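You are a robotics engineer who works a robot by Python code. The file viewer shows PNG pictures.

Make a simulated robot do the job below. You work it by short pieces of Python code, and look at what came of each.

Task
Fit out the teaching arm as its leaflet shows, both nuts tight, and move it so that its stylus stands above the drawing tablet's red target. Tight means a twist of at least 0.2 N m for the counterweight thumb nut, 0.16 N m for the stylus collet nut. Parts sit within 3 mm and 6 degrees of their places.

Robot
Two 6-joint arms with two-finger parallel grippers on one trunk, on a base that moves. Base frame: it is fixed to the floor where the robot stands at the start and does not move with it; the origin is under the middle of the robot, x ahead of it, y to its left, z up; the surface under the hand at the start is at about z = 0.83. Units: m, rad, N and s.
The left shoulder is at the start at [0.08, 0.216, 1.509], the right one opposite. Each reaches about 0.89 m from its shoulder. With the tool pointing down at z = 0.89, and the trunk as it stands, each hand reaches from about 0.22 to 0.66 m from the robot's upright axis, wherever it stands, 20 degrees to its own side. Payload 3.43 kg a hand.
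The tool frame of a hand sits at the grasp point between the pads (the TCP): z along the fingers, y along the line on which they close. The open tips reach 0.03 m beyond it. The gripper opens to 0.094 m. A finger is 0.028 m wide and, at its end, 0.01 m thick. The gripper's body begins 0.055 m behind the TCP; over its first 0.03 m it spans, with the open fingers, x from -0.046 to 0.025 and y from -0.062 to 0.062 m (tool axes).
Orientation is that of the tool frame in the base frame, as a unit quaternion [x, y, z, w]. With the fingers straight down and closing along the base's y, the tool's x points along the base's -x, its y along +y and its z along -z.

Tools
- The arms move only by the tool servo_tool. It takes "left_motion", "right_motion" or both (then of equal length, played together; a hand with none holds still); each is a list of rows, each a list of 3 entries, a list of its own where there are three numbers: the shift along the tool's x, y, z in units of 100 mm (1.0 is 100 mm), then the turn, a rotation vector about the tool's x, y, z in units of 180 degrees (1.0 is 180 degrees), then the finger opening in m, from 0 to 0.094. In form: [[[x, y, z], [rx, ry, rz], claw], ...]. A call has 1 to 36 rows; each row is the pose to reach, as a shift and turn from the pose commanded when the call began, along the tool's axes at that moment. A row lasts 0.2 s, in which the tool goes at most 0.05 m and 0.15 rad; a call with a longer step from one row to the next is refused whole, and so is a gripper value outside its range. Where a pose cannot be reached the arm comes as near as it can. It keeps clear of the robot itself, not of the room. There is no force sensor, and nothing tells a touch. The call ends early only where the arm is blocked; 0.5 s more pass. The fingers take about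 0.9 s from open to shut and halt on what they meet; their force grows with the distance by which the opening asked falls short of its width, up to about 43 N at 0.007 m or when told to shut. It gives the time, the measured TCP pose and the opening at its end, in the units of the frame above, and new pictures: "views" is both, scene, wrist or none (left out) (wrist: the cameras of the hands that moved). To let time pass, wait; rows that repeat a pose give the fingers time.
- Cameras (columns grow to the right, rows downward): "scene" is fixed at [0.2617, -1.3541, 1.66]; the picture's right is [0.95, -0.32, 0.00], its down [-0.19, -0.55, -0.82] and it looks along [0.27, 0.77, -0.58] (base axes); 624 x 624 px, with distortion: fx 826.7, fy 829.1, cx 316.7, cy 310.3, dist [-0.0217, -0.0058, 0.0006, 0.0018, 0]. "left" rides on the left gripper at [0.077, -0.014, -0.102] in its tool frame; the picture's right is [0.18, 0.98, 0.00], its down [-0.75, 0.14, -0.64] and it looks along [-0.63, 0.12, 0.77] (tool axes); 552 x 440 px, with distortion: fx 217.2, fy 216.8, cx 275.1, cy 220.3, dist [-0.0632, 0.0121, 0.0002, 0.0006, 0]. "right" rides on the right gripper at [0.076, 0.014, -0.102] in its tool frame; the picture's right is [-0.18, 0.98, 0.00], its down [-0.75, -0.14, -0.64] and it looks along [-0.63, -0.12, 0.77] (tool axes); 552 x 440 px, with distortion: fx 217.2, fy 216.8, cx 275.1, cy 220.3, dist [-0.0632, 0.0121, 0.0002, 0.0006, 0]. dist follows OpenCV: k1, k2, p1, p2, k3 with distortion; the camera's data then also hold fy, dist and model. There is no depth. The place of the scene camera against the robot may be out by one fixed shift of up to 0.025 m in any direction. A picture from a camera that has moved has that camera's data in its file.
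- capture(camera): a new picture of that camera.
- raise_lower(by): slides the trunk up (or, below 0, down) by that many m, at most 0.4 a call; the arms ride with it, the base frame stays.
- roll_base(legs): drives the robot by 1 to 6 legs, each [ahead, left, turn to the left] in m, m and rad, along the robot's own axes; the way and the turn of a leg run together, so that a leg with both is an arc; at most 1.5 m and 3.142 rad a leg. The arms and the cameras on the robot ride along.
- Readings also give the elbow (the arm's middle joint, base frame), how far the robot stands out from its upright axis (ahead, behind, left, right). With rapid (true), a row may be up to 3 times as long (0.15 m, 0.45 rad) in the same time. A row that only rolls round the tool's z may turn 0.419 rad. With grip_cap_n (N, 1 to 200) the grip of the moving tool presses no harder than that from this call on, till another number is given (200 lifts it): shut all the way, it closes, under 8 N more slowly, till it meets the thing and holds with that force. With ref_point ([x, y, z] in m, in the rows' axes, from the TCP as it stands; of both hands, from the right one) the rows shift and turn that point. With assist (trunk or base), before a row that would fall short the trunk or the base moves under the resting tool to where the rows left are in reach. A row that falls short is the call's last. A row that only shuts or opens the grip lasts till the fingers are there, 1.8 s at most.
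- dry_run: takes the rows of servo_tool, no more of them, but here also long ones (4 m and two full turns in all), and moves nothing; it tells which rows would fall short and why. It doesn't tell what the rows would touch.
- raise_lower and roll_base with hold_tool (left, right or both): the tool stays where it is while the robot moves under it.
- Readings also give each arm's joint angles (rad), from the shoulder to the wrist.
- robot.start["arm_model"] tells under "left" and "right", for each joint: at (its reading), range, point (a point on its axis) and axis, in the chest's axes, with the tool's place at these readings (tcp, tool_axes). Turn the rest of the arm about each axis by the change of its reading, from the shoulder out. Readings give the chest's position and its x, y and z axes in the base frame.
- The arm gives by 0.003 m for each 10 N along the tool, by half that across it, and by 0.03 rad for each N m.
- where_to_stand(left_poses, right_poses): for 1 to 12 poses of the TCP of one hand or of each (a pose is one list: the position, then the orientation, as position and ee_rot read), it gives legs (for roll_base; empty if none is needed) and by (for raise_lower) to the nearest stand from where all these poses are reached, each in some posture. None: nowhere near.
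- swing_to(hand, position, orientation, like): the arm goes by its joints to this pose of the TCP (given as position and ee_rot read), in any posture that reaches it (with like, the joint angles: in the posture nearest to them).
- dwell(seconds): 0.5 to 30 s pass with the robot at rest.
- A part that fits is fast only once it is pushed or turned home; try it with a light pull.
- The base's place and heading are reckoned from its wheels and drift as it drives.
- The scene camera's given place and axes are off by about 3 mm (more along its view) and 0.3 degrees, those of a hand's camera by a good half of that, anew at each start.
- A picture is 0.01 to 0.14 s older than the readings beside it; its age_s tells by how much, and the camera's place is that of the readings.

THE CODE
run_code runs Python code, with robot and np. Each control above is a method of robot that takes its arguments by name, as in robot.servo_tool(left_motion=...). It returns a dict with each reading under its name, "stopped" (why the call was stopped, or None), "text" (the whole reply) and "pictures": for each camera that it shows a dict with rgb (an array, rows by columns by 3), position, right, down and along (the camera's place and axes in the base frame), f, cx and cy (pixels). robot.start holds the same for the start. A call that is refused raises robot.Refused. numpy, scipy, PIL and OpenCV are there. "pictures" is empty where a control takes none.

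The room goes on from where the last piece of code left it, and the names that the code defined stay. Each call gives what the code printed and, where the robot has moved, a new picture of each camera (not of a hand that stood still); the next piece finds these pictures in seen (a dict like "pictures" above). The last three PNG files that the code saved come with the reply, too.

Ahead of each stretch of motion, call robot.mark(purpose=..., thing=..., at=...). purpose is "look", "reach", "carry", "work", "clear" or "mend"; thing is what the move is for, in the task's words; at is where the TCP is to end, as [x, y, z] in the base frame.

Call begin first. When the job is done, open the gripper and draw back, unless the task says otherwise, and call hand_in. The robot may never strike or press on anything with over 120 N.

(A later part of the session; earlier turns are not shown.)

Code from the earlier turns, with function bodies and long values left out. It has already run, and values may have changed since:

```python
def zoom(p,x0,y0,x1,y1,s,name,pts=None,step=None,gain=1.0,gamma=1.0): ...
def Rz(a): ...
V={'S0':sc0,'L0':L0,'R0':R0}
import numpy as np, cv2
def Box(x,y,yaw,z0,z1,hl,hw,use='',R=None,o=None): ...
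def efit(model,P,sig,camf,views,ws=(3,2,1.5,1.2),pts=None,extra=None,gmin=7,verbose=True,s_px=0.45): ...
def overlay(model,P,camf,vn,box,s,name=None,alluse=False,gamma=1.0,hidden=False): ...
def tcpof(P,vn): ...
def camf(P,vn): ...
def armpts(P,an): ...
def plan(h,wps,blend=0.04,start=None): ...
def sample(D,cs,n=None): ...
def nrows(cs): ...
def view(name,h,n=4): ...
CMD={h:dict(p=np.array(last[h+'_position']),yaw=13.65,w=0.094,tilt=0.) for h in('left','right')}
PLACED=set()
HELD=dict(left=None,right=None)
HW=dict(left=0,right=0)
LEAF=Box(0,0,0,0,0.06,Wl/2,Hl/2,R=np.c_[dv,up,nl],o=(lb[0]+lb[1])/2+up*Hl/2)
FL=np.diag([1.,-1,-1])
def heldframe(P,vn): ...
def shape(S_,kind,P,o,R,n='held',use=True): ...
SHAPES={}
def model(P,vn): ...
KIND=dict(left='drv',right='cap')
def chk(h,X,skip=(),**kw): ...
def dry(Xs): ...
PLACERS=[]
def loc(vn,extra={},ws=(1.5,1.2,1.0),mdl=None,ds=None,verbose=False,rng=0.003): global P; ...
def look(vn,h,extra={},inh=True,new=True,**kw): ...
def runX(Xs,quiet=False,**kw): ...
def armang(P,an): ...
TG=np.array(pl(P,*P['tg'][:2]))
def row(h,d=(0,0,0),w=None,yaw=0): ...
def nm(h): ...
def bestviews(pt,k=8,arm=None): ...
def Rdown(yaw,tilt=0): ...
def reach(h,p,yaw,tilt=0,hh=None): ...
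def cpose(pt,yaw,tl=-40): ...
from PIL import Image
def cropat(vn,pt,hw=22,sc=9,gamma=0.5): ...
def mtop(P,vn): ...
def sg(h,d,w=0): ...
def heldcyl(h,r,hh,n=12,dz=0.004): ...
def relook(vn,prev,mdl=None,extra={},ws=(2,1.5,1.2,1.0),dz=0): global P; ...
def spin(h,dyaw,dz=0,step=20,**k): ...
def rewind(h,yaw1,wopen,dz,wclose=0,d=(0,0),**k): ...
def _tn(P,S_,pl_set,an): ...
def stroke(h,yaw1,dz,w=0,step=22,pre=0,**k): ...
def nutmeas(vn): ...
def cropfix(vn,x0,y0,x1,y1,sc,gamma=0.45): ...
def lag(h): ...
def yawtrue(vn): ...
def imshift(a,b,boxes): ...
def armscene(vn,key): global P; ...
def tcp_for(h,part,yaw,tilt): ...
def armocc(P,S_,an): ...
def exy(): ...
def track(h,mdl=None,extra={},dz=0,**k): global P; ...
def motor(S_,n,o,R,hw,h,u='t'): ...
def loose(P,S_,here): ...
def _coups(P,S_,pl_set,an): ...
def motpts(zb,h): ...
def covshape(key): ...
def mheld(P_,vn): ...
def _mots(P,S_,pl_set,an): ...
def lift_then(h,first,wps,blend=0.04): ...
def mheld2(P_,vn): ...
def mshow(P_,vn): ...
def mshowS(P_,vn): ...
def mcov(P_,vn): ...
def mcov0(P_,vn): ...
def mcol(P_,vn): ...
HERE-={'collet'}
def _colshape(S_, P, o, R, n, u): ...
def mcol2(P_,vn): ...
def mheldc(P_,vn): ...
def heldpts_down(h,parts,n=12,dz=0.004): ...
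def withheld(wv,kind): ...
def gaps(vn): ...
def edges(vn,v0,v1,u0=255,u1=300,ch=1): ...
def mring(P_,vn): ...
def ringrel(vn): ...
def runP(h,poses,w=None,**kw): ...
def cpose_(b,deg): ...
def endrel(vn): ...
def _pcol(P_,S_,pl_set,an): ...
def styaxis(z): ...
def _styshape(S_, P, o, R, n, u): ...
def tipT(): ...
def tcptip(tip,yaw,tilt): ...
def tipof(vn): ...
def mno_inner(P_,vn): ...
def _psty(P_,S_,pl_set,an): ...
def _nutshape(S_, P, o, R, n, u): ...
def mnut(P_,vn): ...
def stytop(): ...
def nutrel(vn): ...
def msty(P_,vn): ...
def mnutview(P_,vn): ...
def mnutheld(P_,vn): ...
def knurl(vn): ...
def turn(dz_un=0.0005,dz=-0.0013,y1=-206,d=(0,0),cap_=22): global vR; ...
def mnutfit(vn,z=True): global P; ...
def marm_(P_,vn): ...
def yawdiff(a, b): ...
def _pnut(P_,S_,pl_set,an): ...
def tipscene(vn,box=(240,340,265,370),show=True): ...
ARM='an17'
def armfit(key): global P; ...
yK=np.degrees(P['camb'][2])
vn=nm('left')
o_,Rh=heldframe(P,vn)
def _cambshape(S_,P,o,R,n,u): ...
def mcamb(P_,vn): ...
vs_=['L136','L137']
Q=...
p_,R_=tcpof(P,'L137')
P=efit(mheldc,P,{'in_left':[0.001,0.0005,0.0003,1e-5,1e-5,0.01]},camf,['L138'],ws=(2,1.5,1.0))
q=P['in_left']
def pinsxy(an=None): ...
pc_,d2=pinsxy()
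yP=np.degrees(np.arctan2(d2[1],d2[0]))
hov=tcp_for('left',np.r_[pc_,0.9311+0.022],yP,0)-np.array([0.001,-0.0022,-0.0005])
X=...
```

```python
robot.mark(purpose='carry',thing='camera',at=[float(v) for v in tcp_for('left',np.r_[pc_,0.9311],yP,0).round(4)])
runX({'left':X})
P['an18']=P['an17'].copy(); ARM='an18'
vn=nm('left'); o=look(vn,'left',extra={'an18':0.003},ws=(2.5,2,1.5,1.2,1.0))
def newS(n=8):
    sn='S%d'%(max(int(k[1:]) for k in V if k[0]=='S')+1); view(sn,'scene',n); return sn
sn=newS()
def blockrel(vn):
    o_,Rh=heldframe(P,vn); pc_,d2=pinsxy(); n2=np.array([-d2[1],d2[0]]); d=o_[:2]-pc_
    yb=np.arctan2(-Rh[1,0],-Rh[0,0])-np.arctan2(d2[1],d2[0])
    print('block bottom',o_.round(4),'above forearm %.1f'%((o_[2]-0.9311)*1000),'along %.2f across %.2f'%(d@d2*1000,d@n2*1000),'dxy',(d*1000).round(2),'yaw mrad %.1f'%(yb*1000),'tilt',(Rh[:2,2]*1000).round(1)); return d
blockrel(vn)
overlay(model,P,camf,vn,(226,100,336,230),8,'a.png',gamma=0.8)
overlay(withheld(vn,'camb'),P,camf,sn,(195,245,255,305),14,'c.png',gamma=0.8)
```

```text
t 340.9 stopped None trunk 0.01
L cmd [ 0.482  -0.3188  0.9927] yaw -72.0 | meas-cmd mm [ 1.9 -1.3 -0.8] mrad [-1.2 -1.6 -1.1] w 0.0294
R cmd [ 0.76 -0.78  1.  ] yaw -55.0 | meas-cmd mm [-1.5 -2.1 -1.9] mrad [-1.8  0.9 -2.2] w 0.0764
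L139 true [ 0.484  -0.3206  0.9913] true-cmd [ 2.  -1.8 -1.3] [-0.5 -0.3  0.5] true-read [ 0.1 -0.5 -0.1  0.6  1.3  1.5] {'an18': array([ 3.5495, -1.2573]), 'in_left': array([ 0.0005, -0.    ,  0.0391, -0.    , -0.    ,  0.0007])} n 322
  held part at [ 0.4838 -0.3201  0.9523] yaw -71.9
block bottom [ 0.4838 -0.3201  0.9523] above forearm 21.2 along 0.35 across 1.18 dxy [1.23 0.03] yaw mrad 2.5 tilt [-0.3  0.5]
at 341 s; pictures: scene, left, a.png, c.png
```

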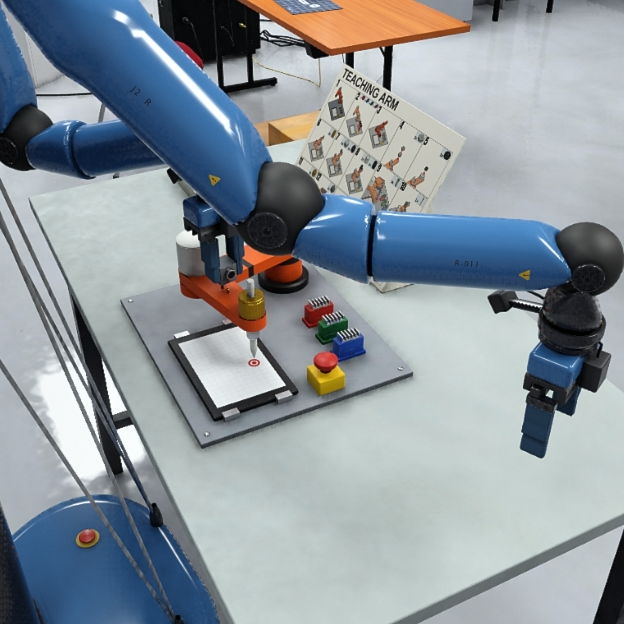

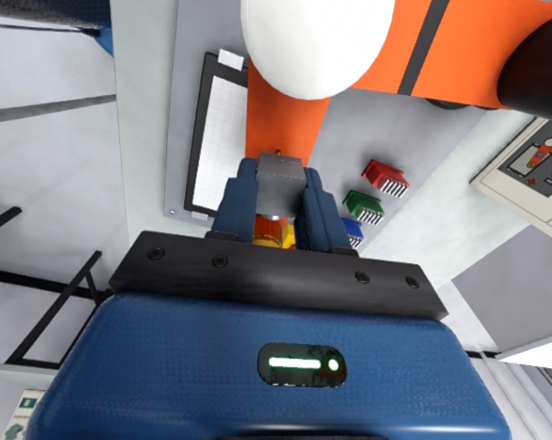

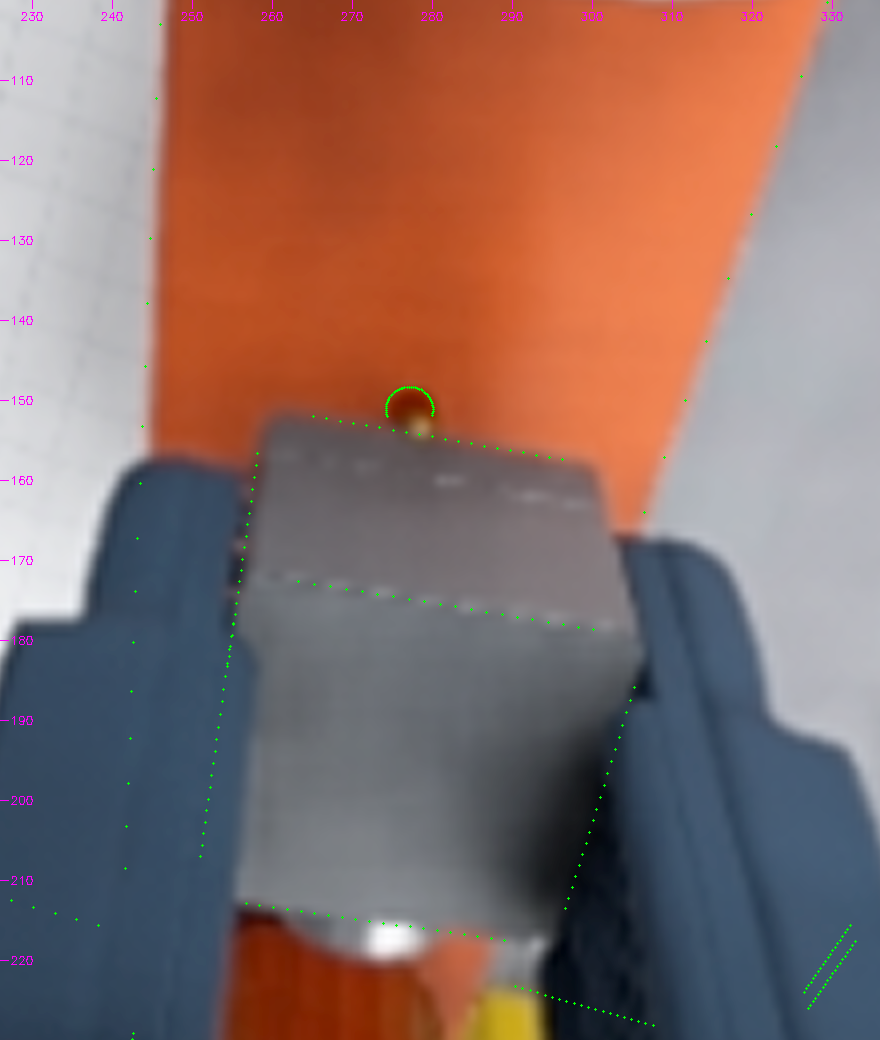

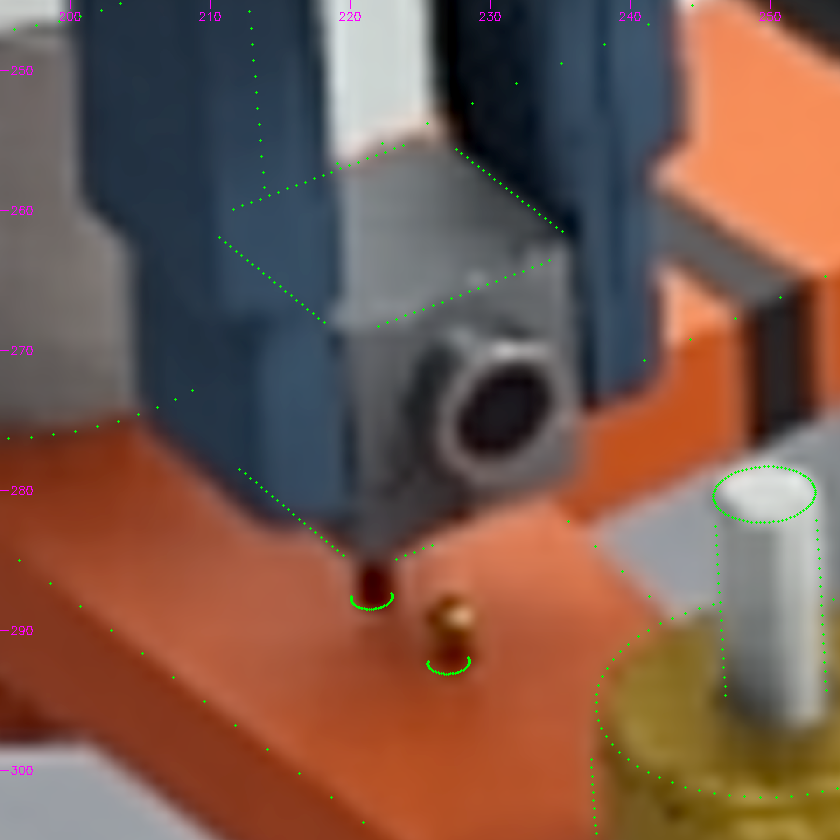

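```python
runX({'left':np.array([row('left',[-0.0009,0,-0.007]),row('left',[-0.0009,0,-0.013])])})
o=track('left',extra={'an18':0.001}); vn=list(V)[-1]; blockrel(vn)
sn=newS()
overlay(model,P,camf,vn,(226,100,336,230),8,'a.png',gamma=0.8)
overlay(withheld(vn,'camb'),P,camf,sn,(195,245,255,305),14,'c.png',gamma=0.8)
```

```text
t 341.7 stopped None trunk 0.01
L cmd [ 0.4811 -0.3188  0.9797] yaw -72.0 | meas-cmd mm [ 2.  -1.2  0.5] mrad [ 1.6 -1.2 -1.1] w 0.0294
R cmd [ 0.76 -0.78  1.  ] yaw -55.0 | meas-cmd mm [-1.6 -2.2 -2. ] mrad [-1.8  0.9 -2.2] w 0.0764
L140 true [ 0.4834 -0.3206  0.9793] true-cmd [ 2.3 -1.8 -0.4] [ 0.1 -0.  -0. ] true-read [ 0.3 -0.6 -0.4 -1.6  1.1  1. ] {'an18': array([ 3.5492, -1.2571])} n 305  | other n 305
   held/tcp [ 0.4833 -0.3201  0.9402]
block bottom [ 0.4833 -0.3201  0.9402] above forearm 9.1 along 0.22 across 0.65 dxy [ 0.69 -0.01] yaw mrad 1.8 tilt [-0.  -0.1]
at 342 s; pictures: scene, left, a.png, c.png
```

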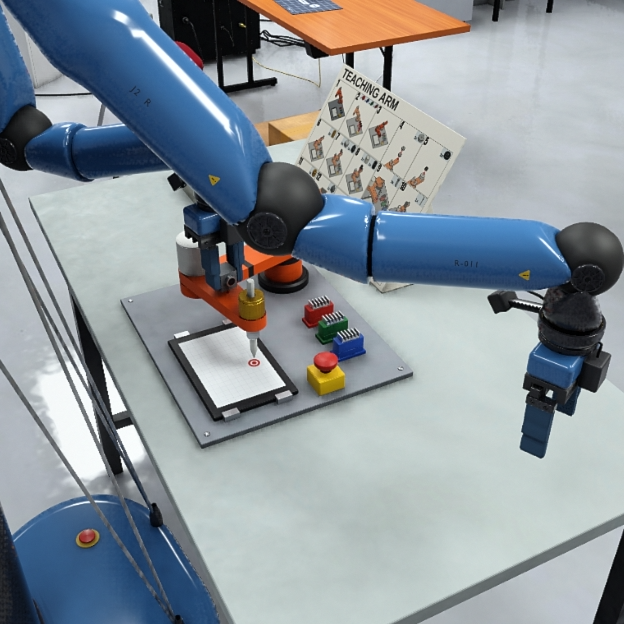

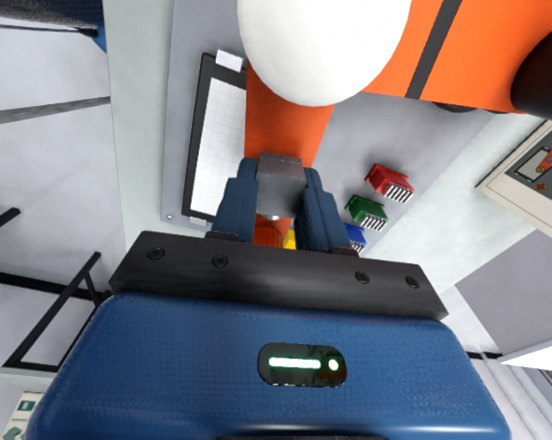

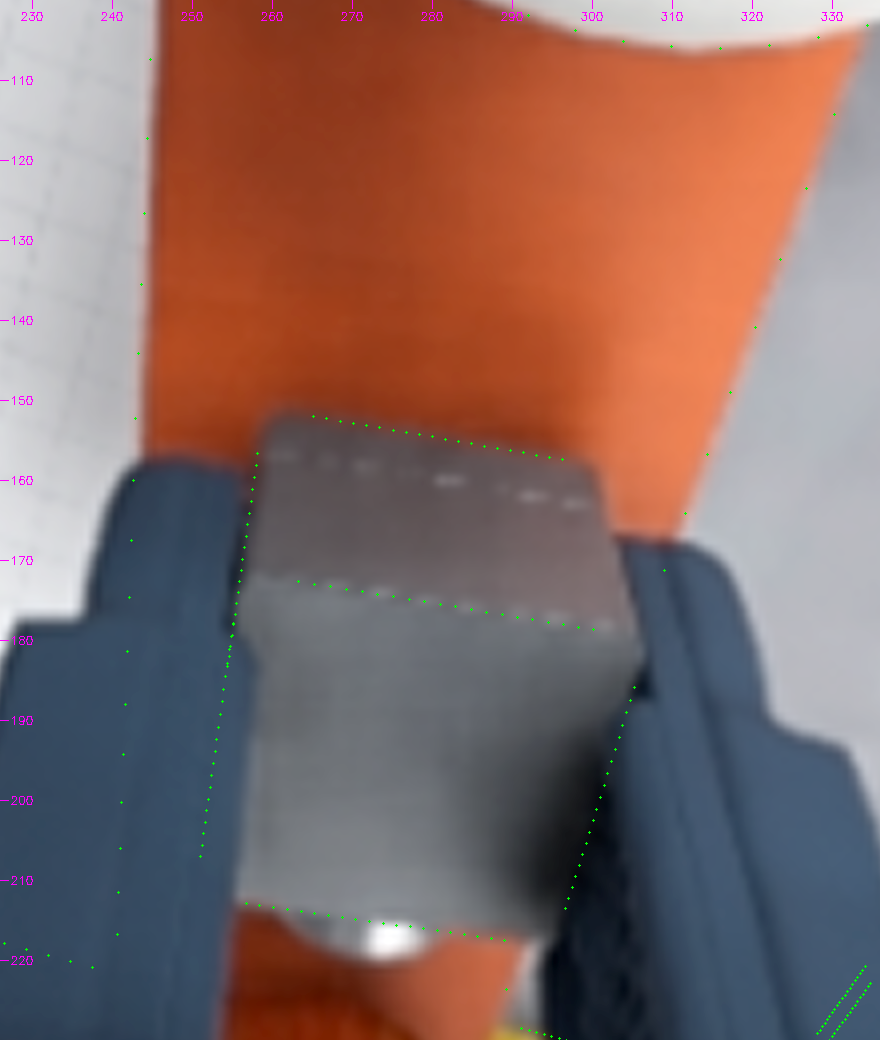

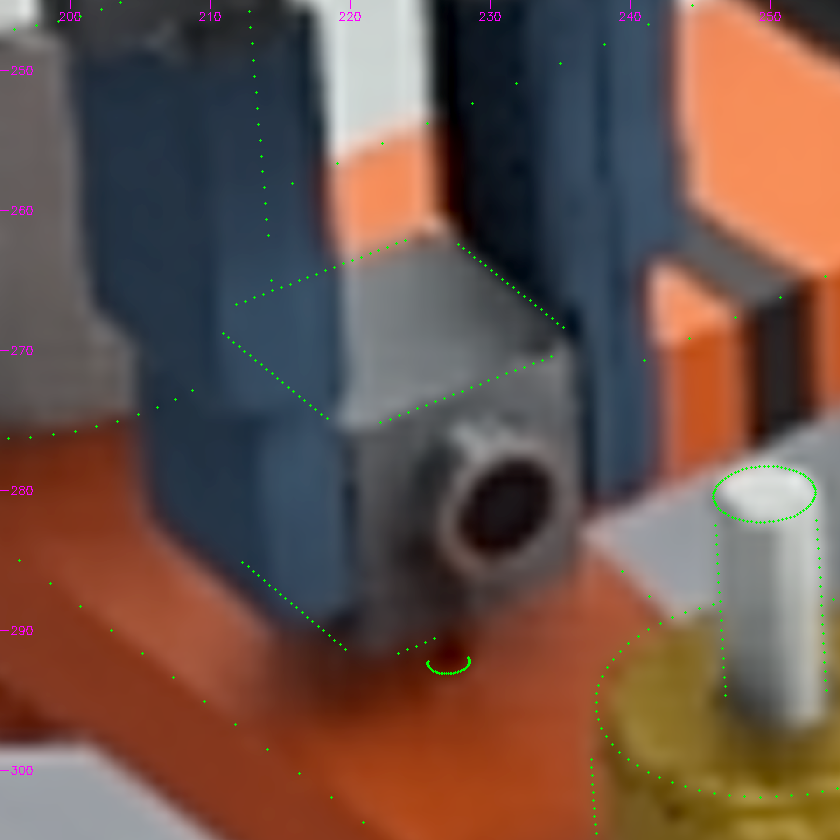

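```python
runX({'left':np.array([row('left',[-0.0004,0,-0.002]),row('left',[-0.0004,0,-0.004]),row('left',[-0.0004,0,-0.006])])})
o=track('left',extra={'an18':0.001}); vn=list(V)[-1]; blockrel(vn)
sn=newS()
overlay(withheld(vn,'camb'),P,camf,sn,(195,245,255,305),14,'c.png',gamma=0.8)
```

```text
t 342.8 stopped None trunk 0.01
L cmd [ 0.4807 -0.3188  0.9737] yaw -72.0 | meas-cmd mm [ 1.6 -2.5  0.1] mrad [ 0.4 -2.8 -1.1] w 0.0294
R cmd [ 0.76 -0.78  1.  ] yaw -55.0 | meas-cmd mm [-1.2 -1.9 -2.1] mrad [-1.8  0.9 -2.2] w 0.0764
L141 true [ 0.4832 -0.3212  0.9725] true-cmd [ 2.5 -2.4 -1.2] [-0.2 -1.7  0.7] true-read [ 0.9  0.1 -0.8 -0.6  1.1  1.8] {'an18': array([ 3.5492, -1.2569])} n 297  | other n 297
   held/tcp [ 0.4831 -0.3207  0.9334]
block bottom [ 0.4831 -0.3207  0.9334] above forearm 2.3 along 0.75 across 0.31 dxy [ 0.53 -0.62] yaw mrad 2.3 tilt [-1.7  0.2]
at 343 s; pictures: scene, left, c.png
```

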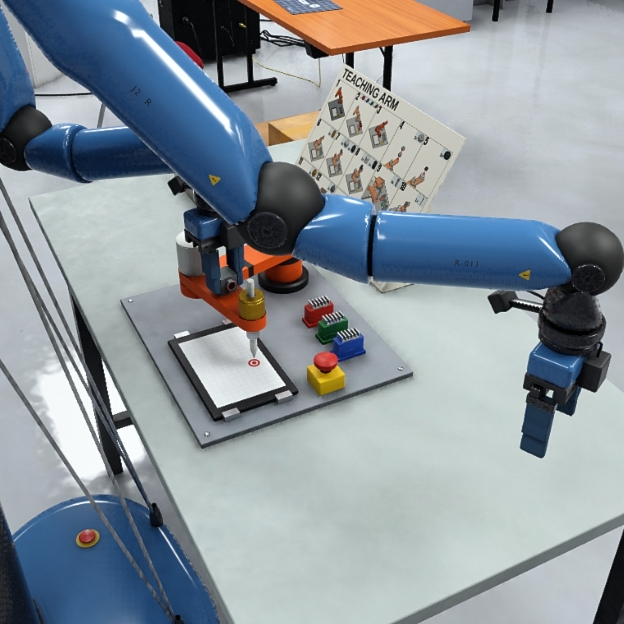

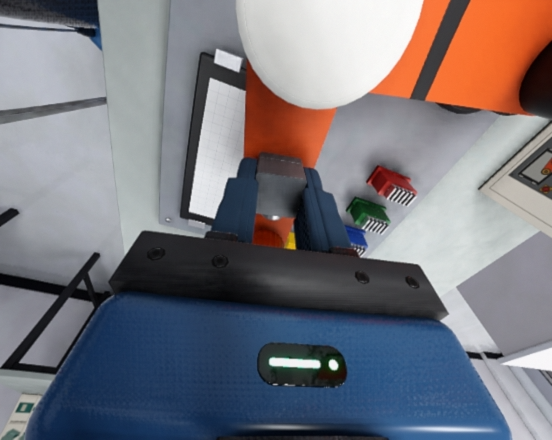

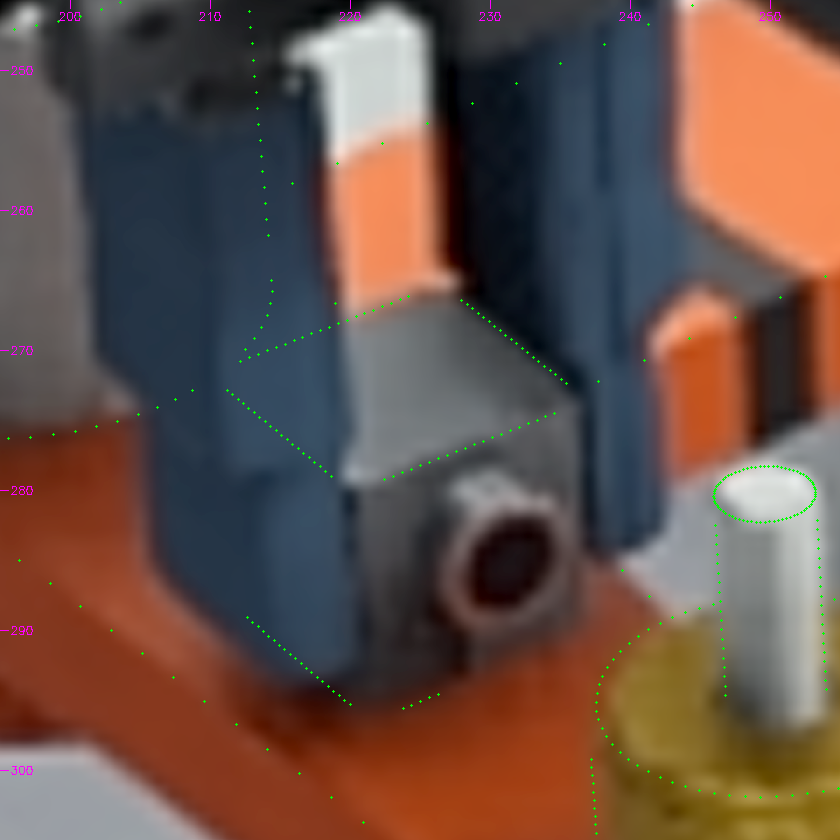

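```python
robot.mark(purpose='work',thing='camera',at=[0.4806,-0.3185,0.9675])
runX({'left':np.array([row('left',[-0.0001,0.0003,-0.002]),row('left',[-0.0001,0.0003,-0.004]),row('left',[-0.0001,0.0003,-0.006])])})
o=track('left',extra={'an18':0.002}); vn=list(V)[-1]; blockrel(vn)
sn=newS()
overlay(withheld(vn,'camb'),P,camf,sn,(195,245,255,305),14,'c.png',gamma=0.8)
overlay(model,P,camf,vn,(226,100,336,230),8,'a.png',gamma=0.8)
```

```text
t 343.7 stopped None trunk 0.01
L cmd [ 0.4806 -0.3185  0.9677] yaw -72.0 | meas-cmd mm [ 1.8 -1.6  3.1] mrad [-1.2 -1.6 -1.1] w 0.0294
R cmd [ 0.76 -0.78  1.  ] yaw -55.0 | meas-cmd mm [-1.8 -2.  -1.7] mrad [-1.8  0.9 -2.2] w 0.0764
L142 true [ 0.4833 -0.3209  0.9701] true-cmd [ 2.7 -2.4  2.4] [-1.2 -0.9 -0.1] true-read [ 0.9 -0.8 -0.2 -0.   0.7  1. ] {'an18': array([ 3.5485, -1.2566])} n 295  | other n 252
   held/tcp [ 0.4832 -0.3205  0.931 ]
block bottom [ 0.4832 -0.3205  0.931 ] above forearm -0.1 along 0.66 across 0.46 dxy [ 0.64 -0.49] yaw mrad 1.2 tilt [-0.9  1.2]
at 344 s; pictures: scene, c.png, a.png
```

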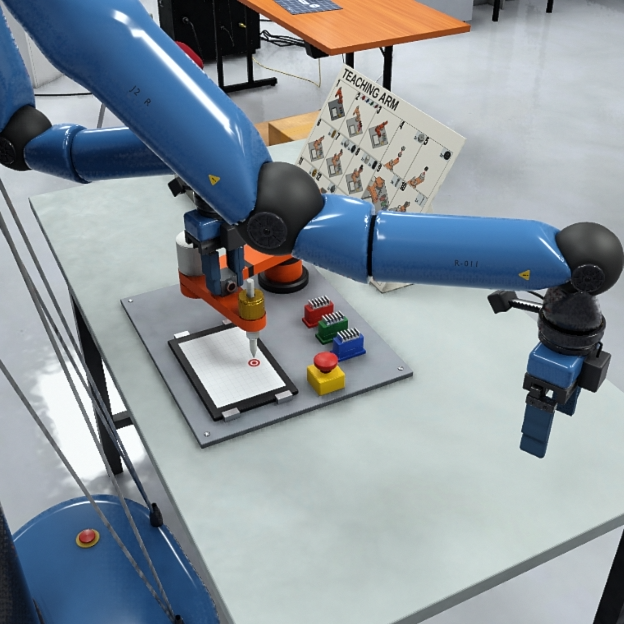

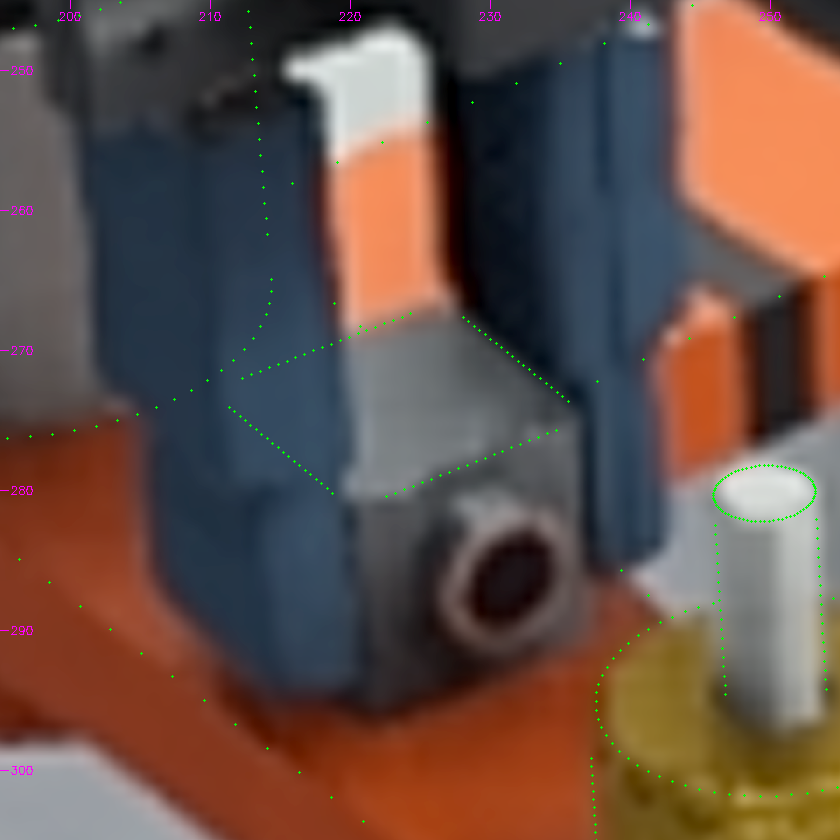

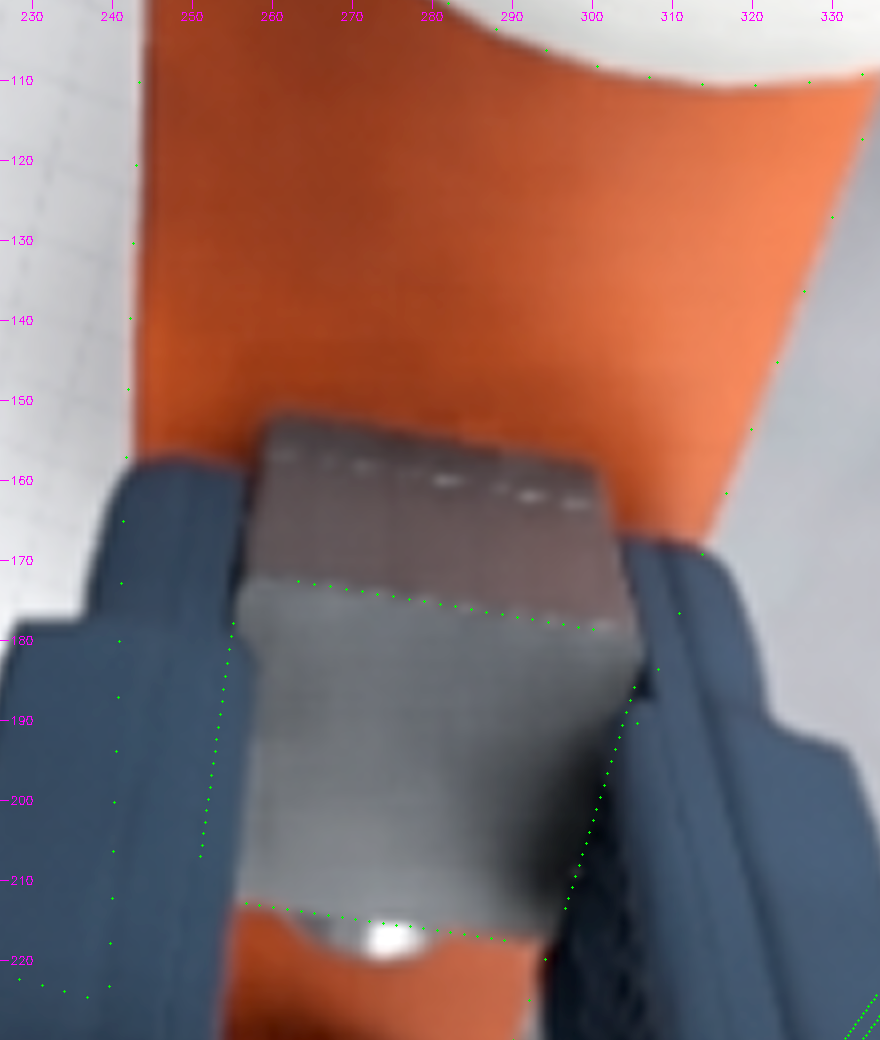

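```python
runX({'left':np.array([row('left',[0,0,-0.0025])])})
o=track('left',extra={'an18':0.002}); vn=list(V)[-1]; blockrel(vn)
sn=newS(10); tipscene(sn); print(armpts(P,P[ARM])[2]-TG)
```

```text
t 344.1 stopped None trunk 0.01
L cmd [ 0.4806 -0.3185  0.9652] yaw -72.0 | meas-cmd mm [ 1.8 -1.6  5.6] mrad [-1.2 -1.6 -1.1] w 0.0294
R cmd [ 0.76 -0.78  1.  ] yaw -55.0 | meas-cmd mm [-1.8 -1.5 -1.1] mrad [-4.5  0.1 -2.2] w 0.0764
L143 true [ 0.4833 -0.3208  0.97  ] true-cmd [ 2.7 -2.4  4.9] [-1.1 -1.3 -0.5] true-read [ 0.9 -0.7 -0.3  0.   0.4  0.6] {'an18': array([ 3.548 , -1.2563])} n 289  | other n 282
   held/tcp [ 0.4832 -0.3204  0.931 ]
block bottom [ 0.4832 -0.3204  0.931 ] above forearm -0.1 along 0.69 across 0.42 dxy [ 0.61 -0.52] yaw mrad 0.5 tilt [-1.3  1.1]
model tip px 253.63 358.24 on-target px [253.28 358.01]
[[346.   347.   348.   349.   350.   351.   352.   353.   354.   355.   356.   357.   358.   359.   360.  ]
 [254.88 254.6  253.9  252.76 252.6  252.61 252.68 252.94 252.91 252.93 253.1  253.   247.59 253.73 253.56]
 [845.2  717.   567.   479.8  447.   409.8  385.2  335.   293.2  239.2  164.    72.    16.4  292.   272.  ]]
[ 0.0004 -0.0007]
at 344 s; pictures: scene, c.png
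```

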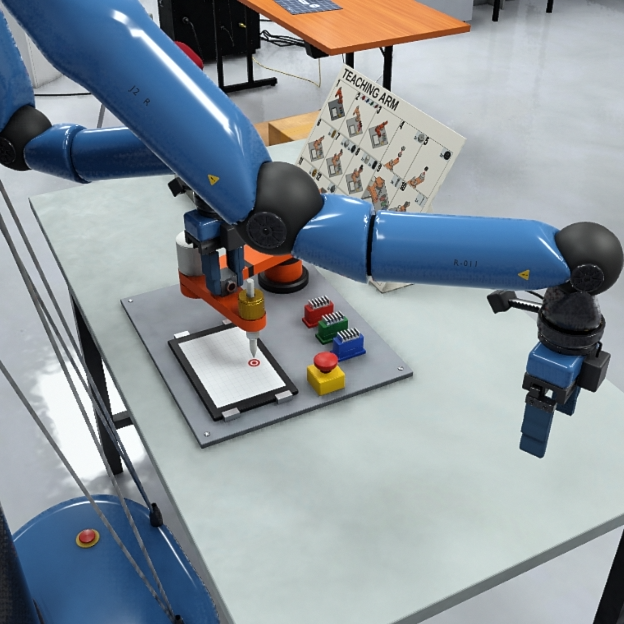

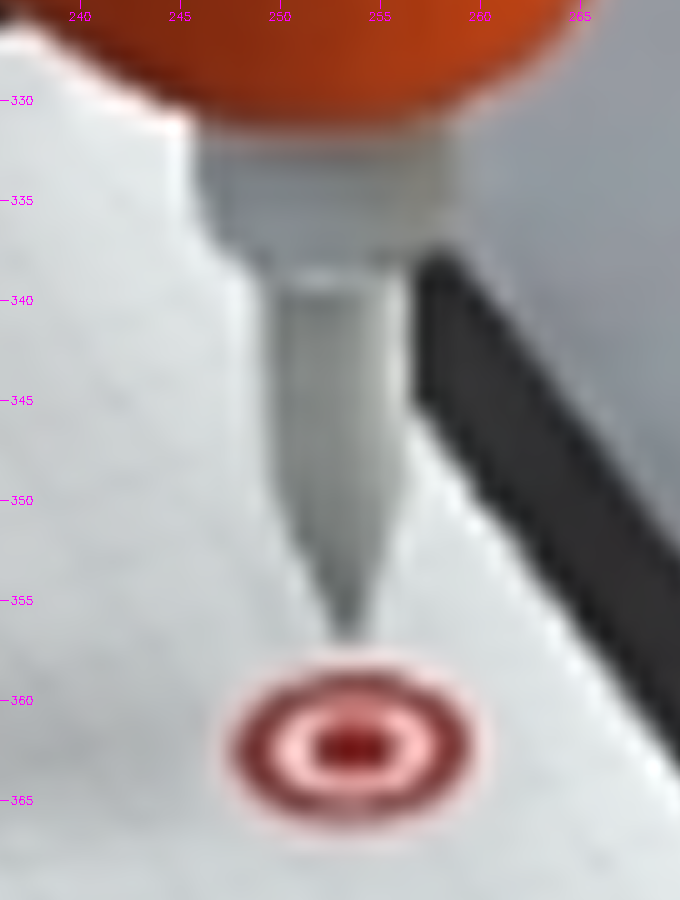

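```python
def _pcam(P_,S_,pl_set,an):
    if 'camb' in pl_set:
        s_,e_,t_,d1_,d2_=armpts(P_,armang(P_,an)); shape(S_,'camb',P_,np.r_[e_+d2_*0.085,0.9311],Rz(np.arctan2(d2_[1],d2_[0])+np.pi),'pcam'); S_['cpin0']['use']='';S_['cpin1']['use']=''
PLACERS.append(_pcam); PLACED.add('camb'); KIND['left']=None; HELD['left']=None; HW['left']=0
A=np.array([row('left',[0,0,0.0055]),row('left',[0,0,0.0055],w=0.05)])
B=np.array([row('left',[0,0,0.017],w=0.05),row('left',[-0.002,-0.001,0.042],w=0.05)]); c0=dict(p=B[-1][:3].copy(),yaw=CMD['left']['yaw'],w=0.05,tilt=0.)
D,cs=plan('left',[([0.455,-0.34,1.028],-60,0.055,0.035,4),([0.385,-0.365,1.035],-20,0.08,0.03,15)],0.04,start=c0)
X=np.vstack([A,B,sample(D,cs,nrows(cs))]); print(X.round(3)); chk('left',X[2:]); chk('left',X[4:]); dry({'left':X})
```

```text
[[  0.481  -0.318   0.971 -71.96    0.      0.   ]
 [  0.481  -0.318   0.971 -71.96    0.05    0.   ]
 [  0.481  -0.318   0.982 -71.96    0.05    0.   ]
 [  0.479  -0.319   1.007 -71.96    0.05    0.   ]
 [  0.474  -0.323   1.011 -69.68    0.051   0.763]
 [  0.462  -0.333   1.021 -63.399   0.054   2.825]
 [  0.449  -0.341   1.026 -56.485   0.058   4.878]
 [  0.437  -0.346   1.029 -49.548   0.062   6.85 ]
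 [  0.425  -0.351   1.031 -42.6     0.066   8.783]
 [  0.412  -0.355   1.032 -35.646   0.07   10.697]
 [  0.4    -0.36    1.033 -28.692   0.075  12.61 ]
 [  0.389  -0.364   1.035 -22.318   0.079  14.363]
 [  0.385  -0.365   1.035 -20.      0.08   15.   ]]
left clear(mm): [('finger', 'pcam', np.float64(8.6), 0), ('finger', 'pcaml', np.float64(14.0), 0), ('finger', 'a2b', np.float64(21.1), 0), ('finger', 'l2-1', np.float64(21.1), 0)]
left clear(mm): [('finger', 'pcam', np.float64(20.3), 0), ('finger', 'pcaml', np.float64(26.2), 0), ('finger', 'pcovE', np.float64(43.4), 0), ('finger', 'cpin0', np.float64(46.0), 0)]
left hand would fall short: row 8, 9, 10, 11, 12, 13 (row 8: the arm would meet the robot's body; short by 0.007 m and 0.07 rad; no clear posture reaches the last pose from here; it does with the base -0.1 m ahead and 0.0 to the left; it does with the tool turned by [-0.471, 0.175, -0.14] rad about the base axes; with assist the robot looks for a place from which the rows are in reach)
at 344 s; pictures: scene
```

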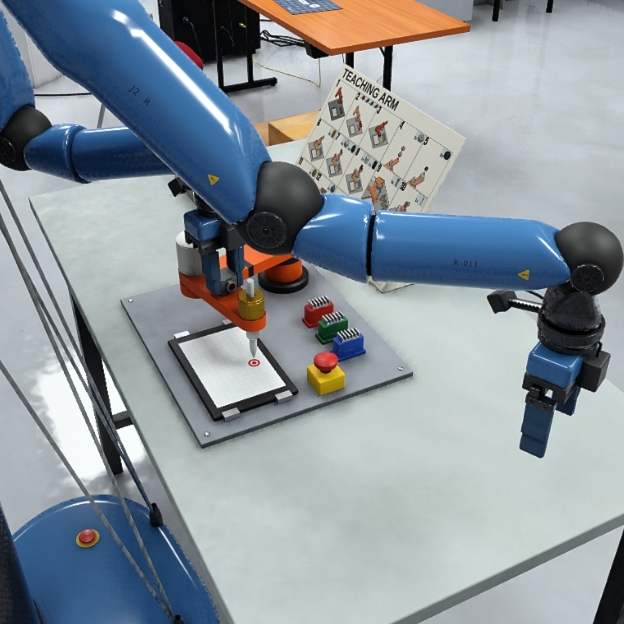

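```python
B=np.array([row('left',[0,0,0.017],w=0.05),row('left',[0.001,0.001,0.043],w=0.05)]); c0=dict(p=B[-1][:3].copy(),yaw=CMD['left']['yaw'],w=0.05,tilt=0.)
D,cs=plan('left',[([0.505,-0.295,1.036],-66,0.052,0.035,3),([0.535,-0.19,1.05],-50,0.06,0.048,7),([0.52,-0.02,1.06],-25,0.08,0.045,10)],0.05,start=c0)
X=np.vstack([A,B,sample(D,cs,nrows(cs))]); print(X.round(3)); chk('left',X[4:]); dry({'left':X})
```

```text
[[  0.481  -0.318   0.971 -71.96    0.      0.   ]
 [  0.481  -0.318   0.971 -71.96    0.05    0.   ]
 [  0.481  -0.318   0.982 -71.96    0.05    0.   ]
 [  0.482  -0.317   1.008 -71.96    0.05    0.   ]
 [  0.488  -0.312   1.016 -70.38    0.051   0.795]
 [  0.504  -0.289   1.033 -65.566   0.052   2.868]
 [  0.518  -0.25    1.042 -59.207   0.055   4.697]
 [  0.528  -0.206   1.047 -52.446   0.059   6.284]
 [  0.532  -0.161   1.052 -45.799   0.063   7.461]
 [  0.529  -0.118   1.054 -39.376   0.068   8.275]
 [  0.525  -0.074   1.057 -32.987   0.074   9.042]
 [  0.521  -0.034   1.059 -27.13    0.078   9.744]
 [  0.52   -0.02    1.06  -25.      0.08   10.   ]]
left clear(mm): [('finger', 'pcam', np.float64(24.9), 0), ('finger', 'pcovE', np.float64(26.7), 2), ('finger', 'pcaml', np.float64(31.2), 0), ('finger', 'cpin0', np.float64(50.8), 0)]
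every row is in reach
at 344 s; pictures: scene
```

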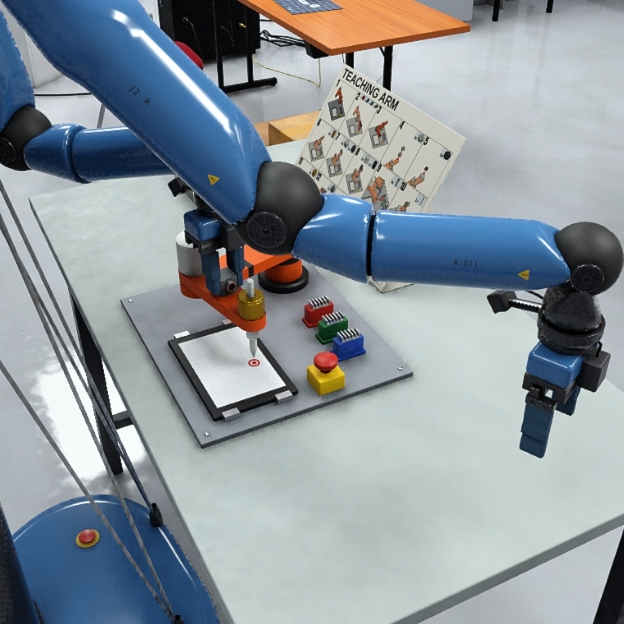

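```python
robot.mark(purpose='clear',thing='camera',at=[0.52,-0.02,1.06])
runX({'left':X})
vn=nm('left'); view(vn,'left',8); V[vn]['held']=None
sn=newS(12)
loc(vn,{'an18':0.003},ws=(2.5,2,1.5,1.2,1.0))
a_s=efit(marm_,P,{'an18':0.02},camf,[sn],ws=(2,1.5,1.0),verbose=False)['an18']
print('holder-target mm: wrist',((armpts(P,P[ARM])[2]-TG)*1000).round(1),'scene',((armpts(P,a_s)[2]-TG)*1000).round(1))
tipscene(sn,show=False)
zoom(V[sn],110,200,420,450,3,'a.png',step=50,gamma=0.85)
zoom(V[vn],0,0,552,300,2,'b.png',step=50,gamma=0.8)
overlay(model,P,camf,sn,(170,220,300,380),6,'c.png',gamma=0.8)
```

```text
t 347.6 stopped None trunk 0.01
L cmd [ 0.52 -0.02  1.06] yaw -25.0 | meas-cmd mm [ 1.7 -1.2 -0.2] mrad [-0.6 -1.8 -1. ] w 0.0805
R cmd [ 0.76 -0.78  1.  ] yaw -55.0 | meas-cmd mm [-1.3 -1.7  0. ] mrad [-1.8  0.9 -2.2] w 0.0764
L144 true [ 0.5198 -0.0197  1.059 ] true-cmd [-0.2  0.3 -1. ] [-2.2 -2.   1.3] true-read [-1.9  1.5 -0.3 -1.5 -0.1  2.3] {'an18': array([ 3.547 , -1.2563])} n 507
holder-target mm: wrist [ 0.3 -0.6] scene [ 0.7 -0.2]
model tip px 253.56 358.19 on-target px [253.28 358.01]
[[346.   347.   348.   349.   350.   351.   352.   353.   354.   355.   356.   357.   358.   359.   360.  ]
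 [255.05 254.71 253.96 252.68 252.65 252.56 252.75 252.94 252.89 253.   253.15 253.19 247.74 253.71 253.52]
 [771.   663.   516.   425.8  418.   374.   337.4  299.   265.   214.   153.    57.    21.8  290.2  275.  ]]
at 348 s; pictures: scene, left, a.png, b.png, c.png
```

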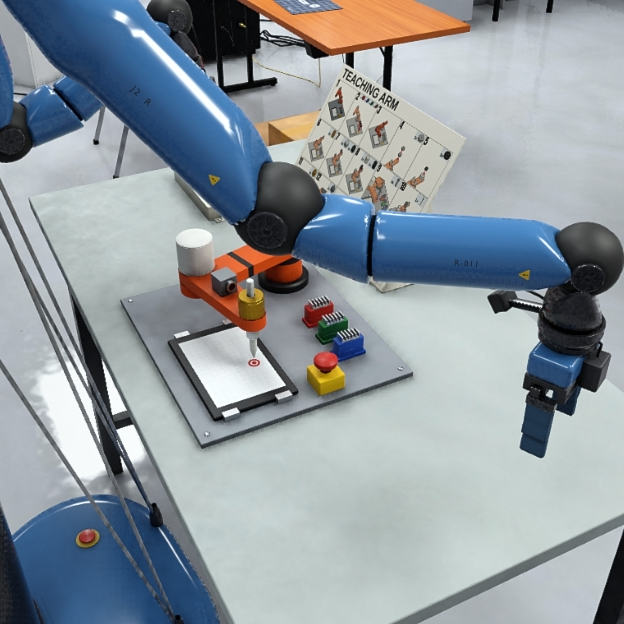

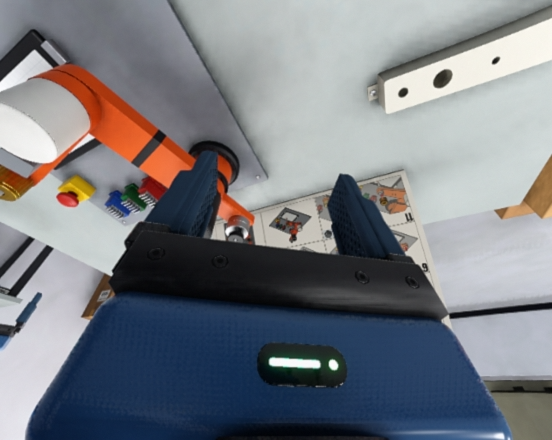

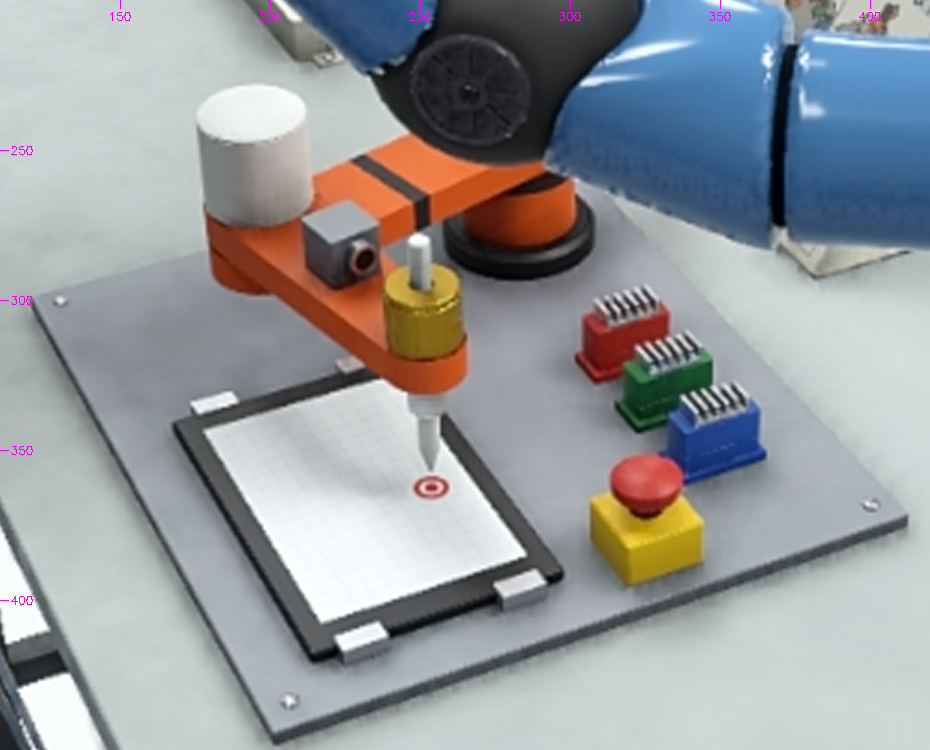

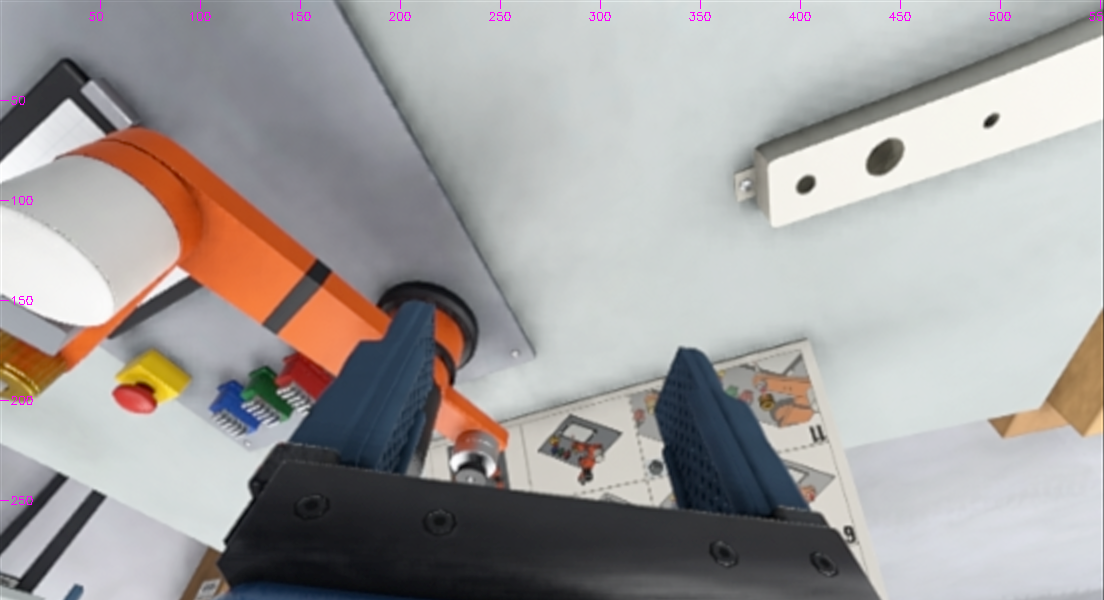

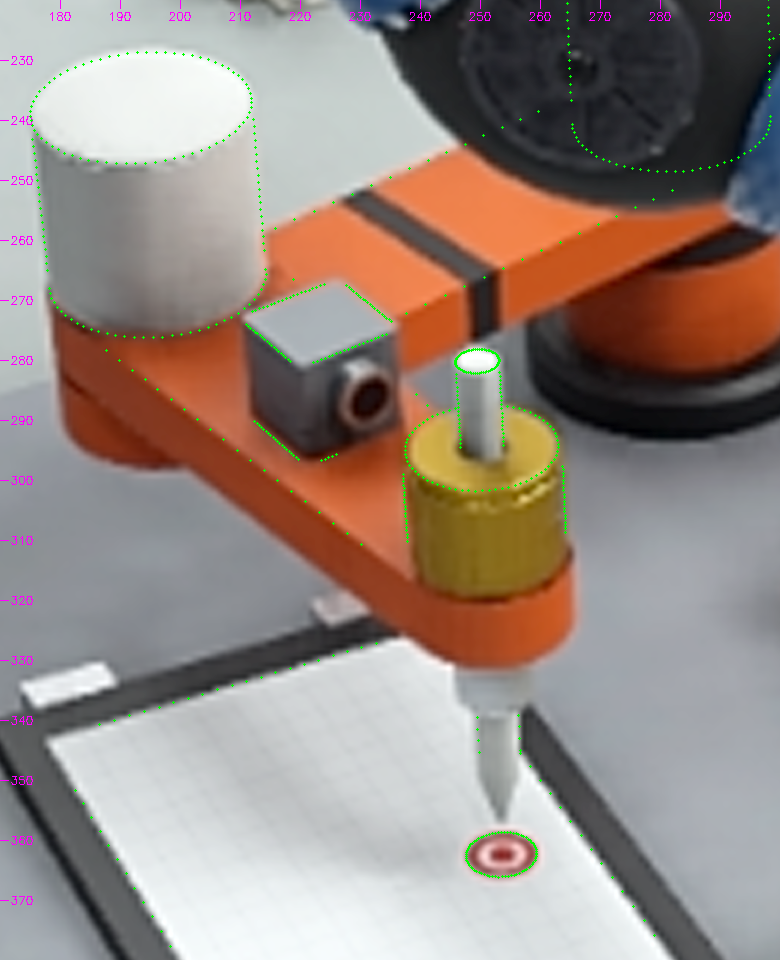

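```python
print(LEAF if len(str(LEAF))<600 else LEAF.keys())
def cr(vn,box,s,name,rot=180,g=0.75):
    im=Image.fromarray((255*(V[vn]['rgb']/255.)**g).astype(np.uint8)).crop(box); im=im.resize((im.width*s,im.height*s),Image.LANCZOS).rotate(rot,expand=True); im.save(name)
cr('L103',(0,90,230,250),5,'a.png')
cr('L106',(0,70,250,320),4,'b.png')
cr('L107',(410,100,552,310),5,'c.png')
```

```text
{'k': 'box', 'o': array([ 0.8251, -0.037 ,  0.9471]), 'R': array([[-0.149 ,  0.5014,  0.8523],
       [ 0.9888,  0.0755,  0.1284],
       [ 0.    ,  0.8619, -0.5071]]), 'z0': 0, 'z1': 0.06, 'hl': np.float64(0.20687808207143757), 'hw': np.float64(0.1508915165610002), 'use': ''}
at 348 s; pictures: a.png, b.png, c.png
```

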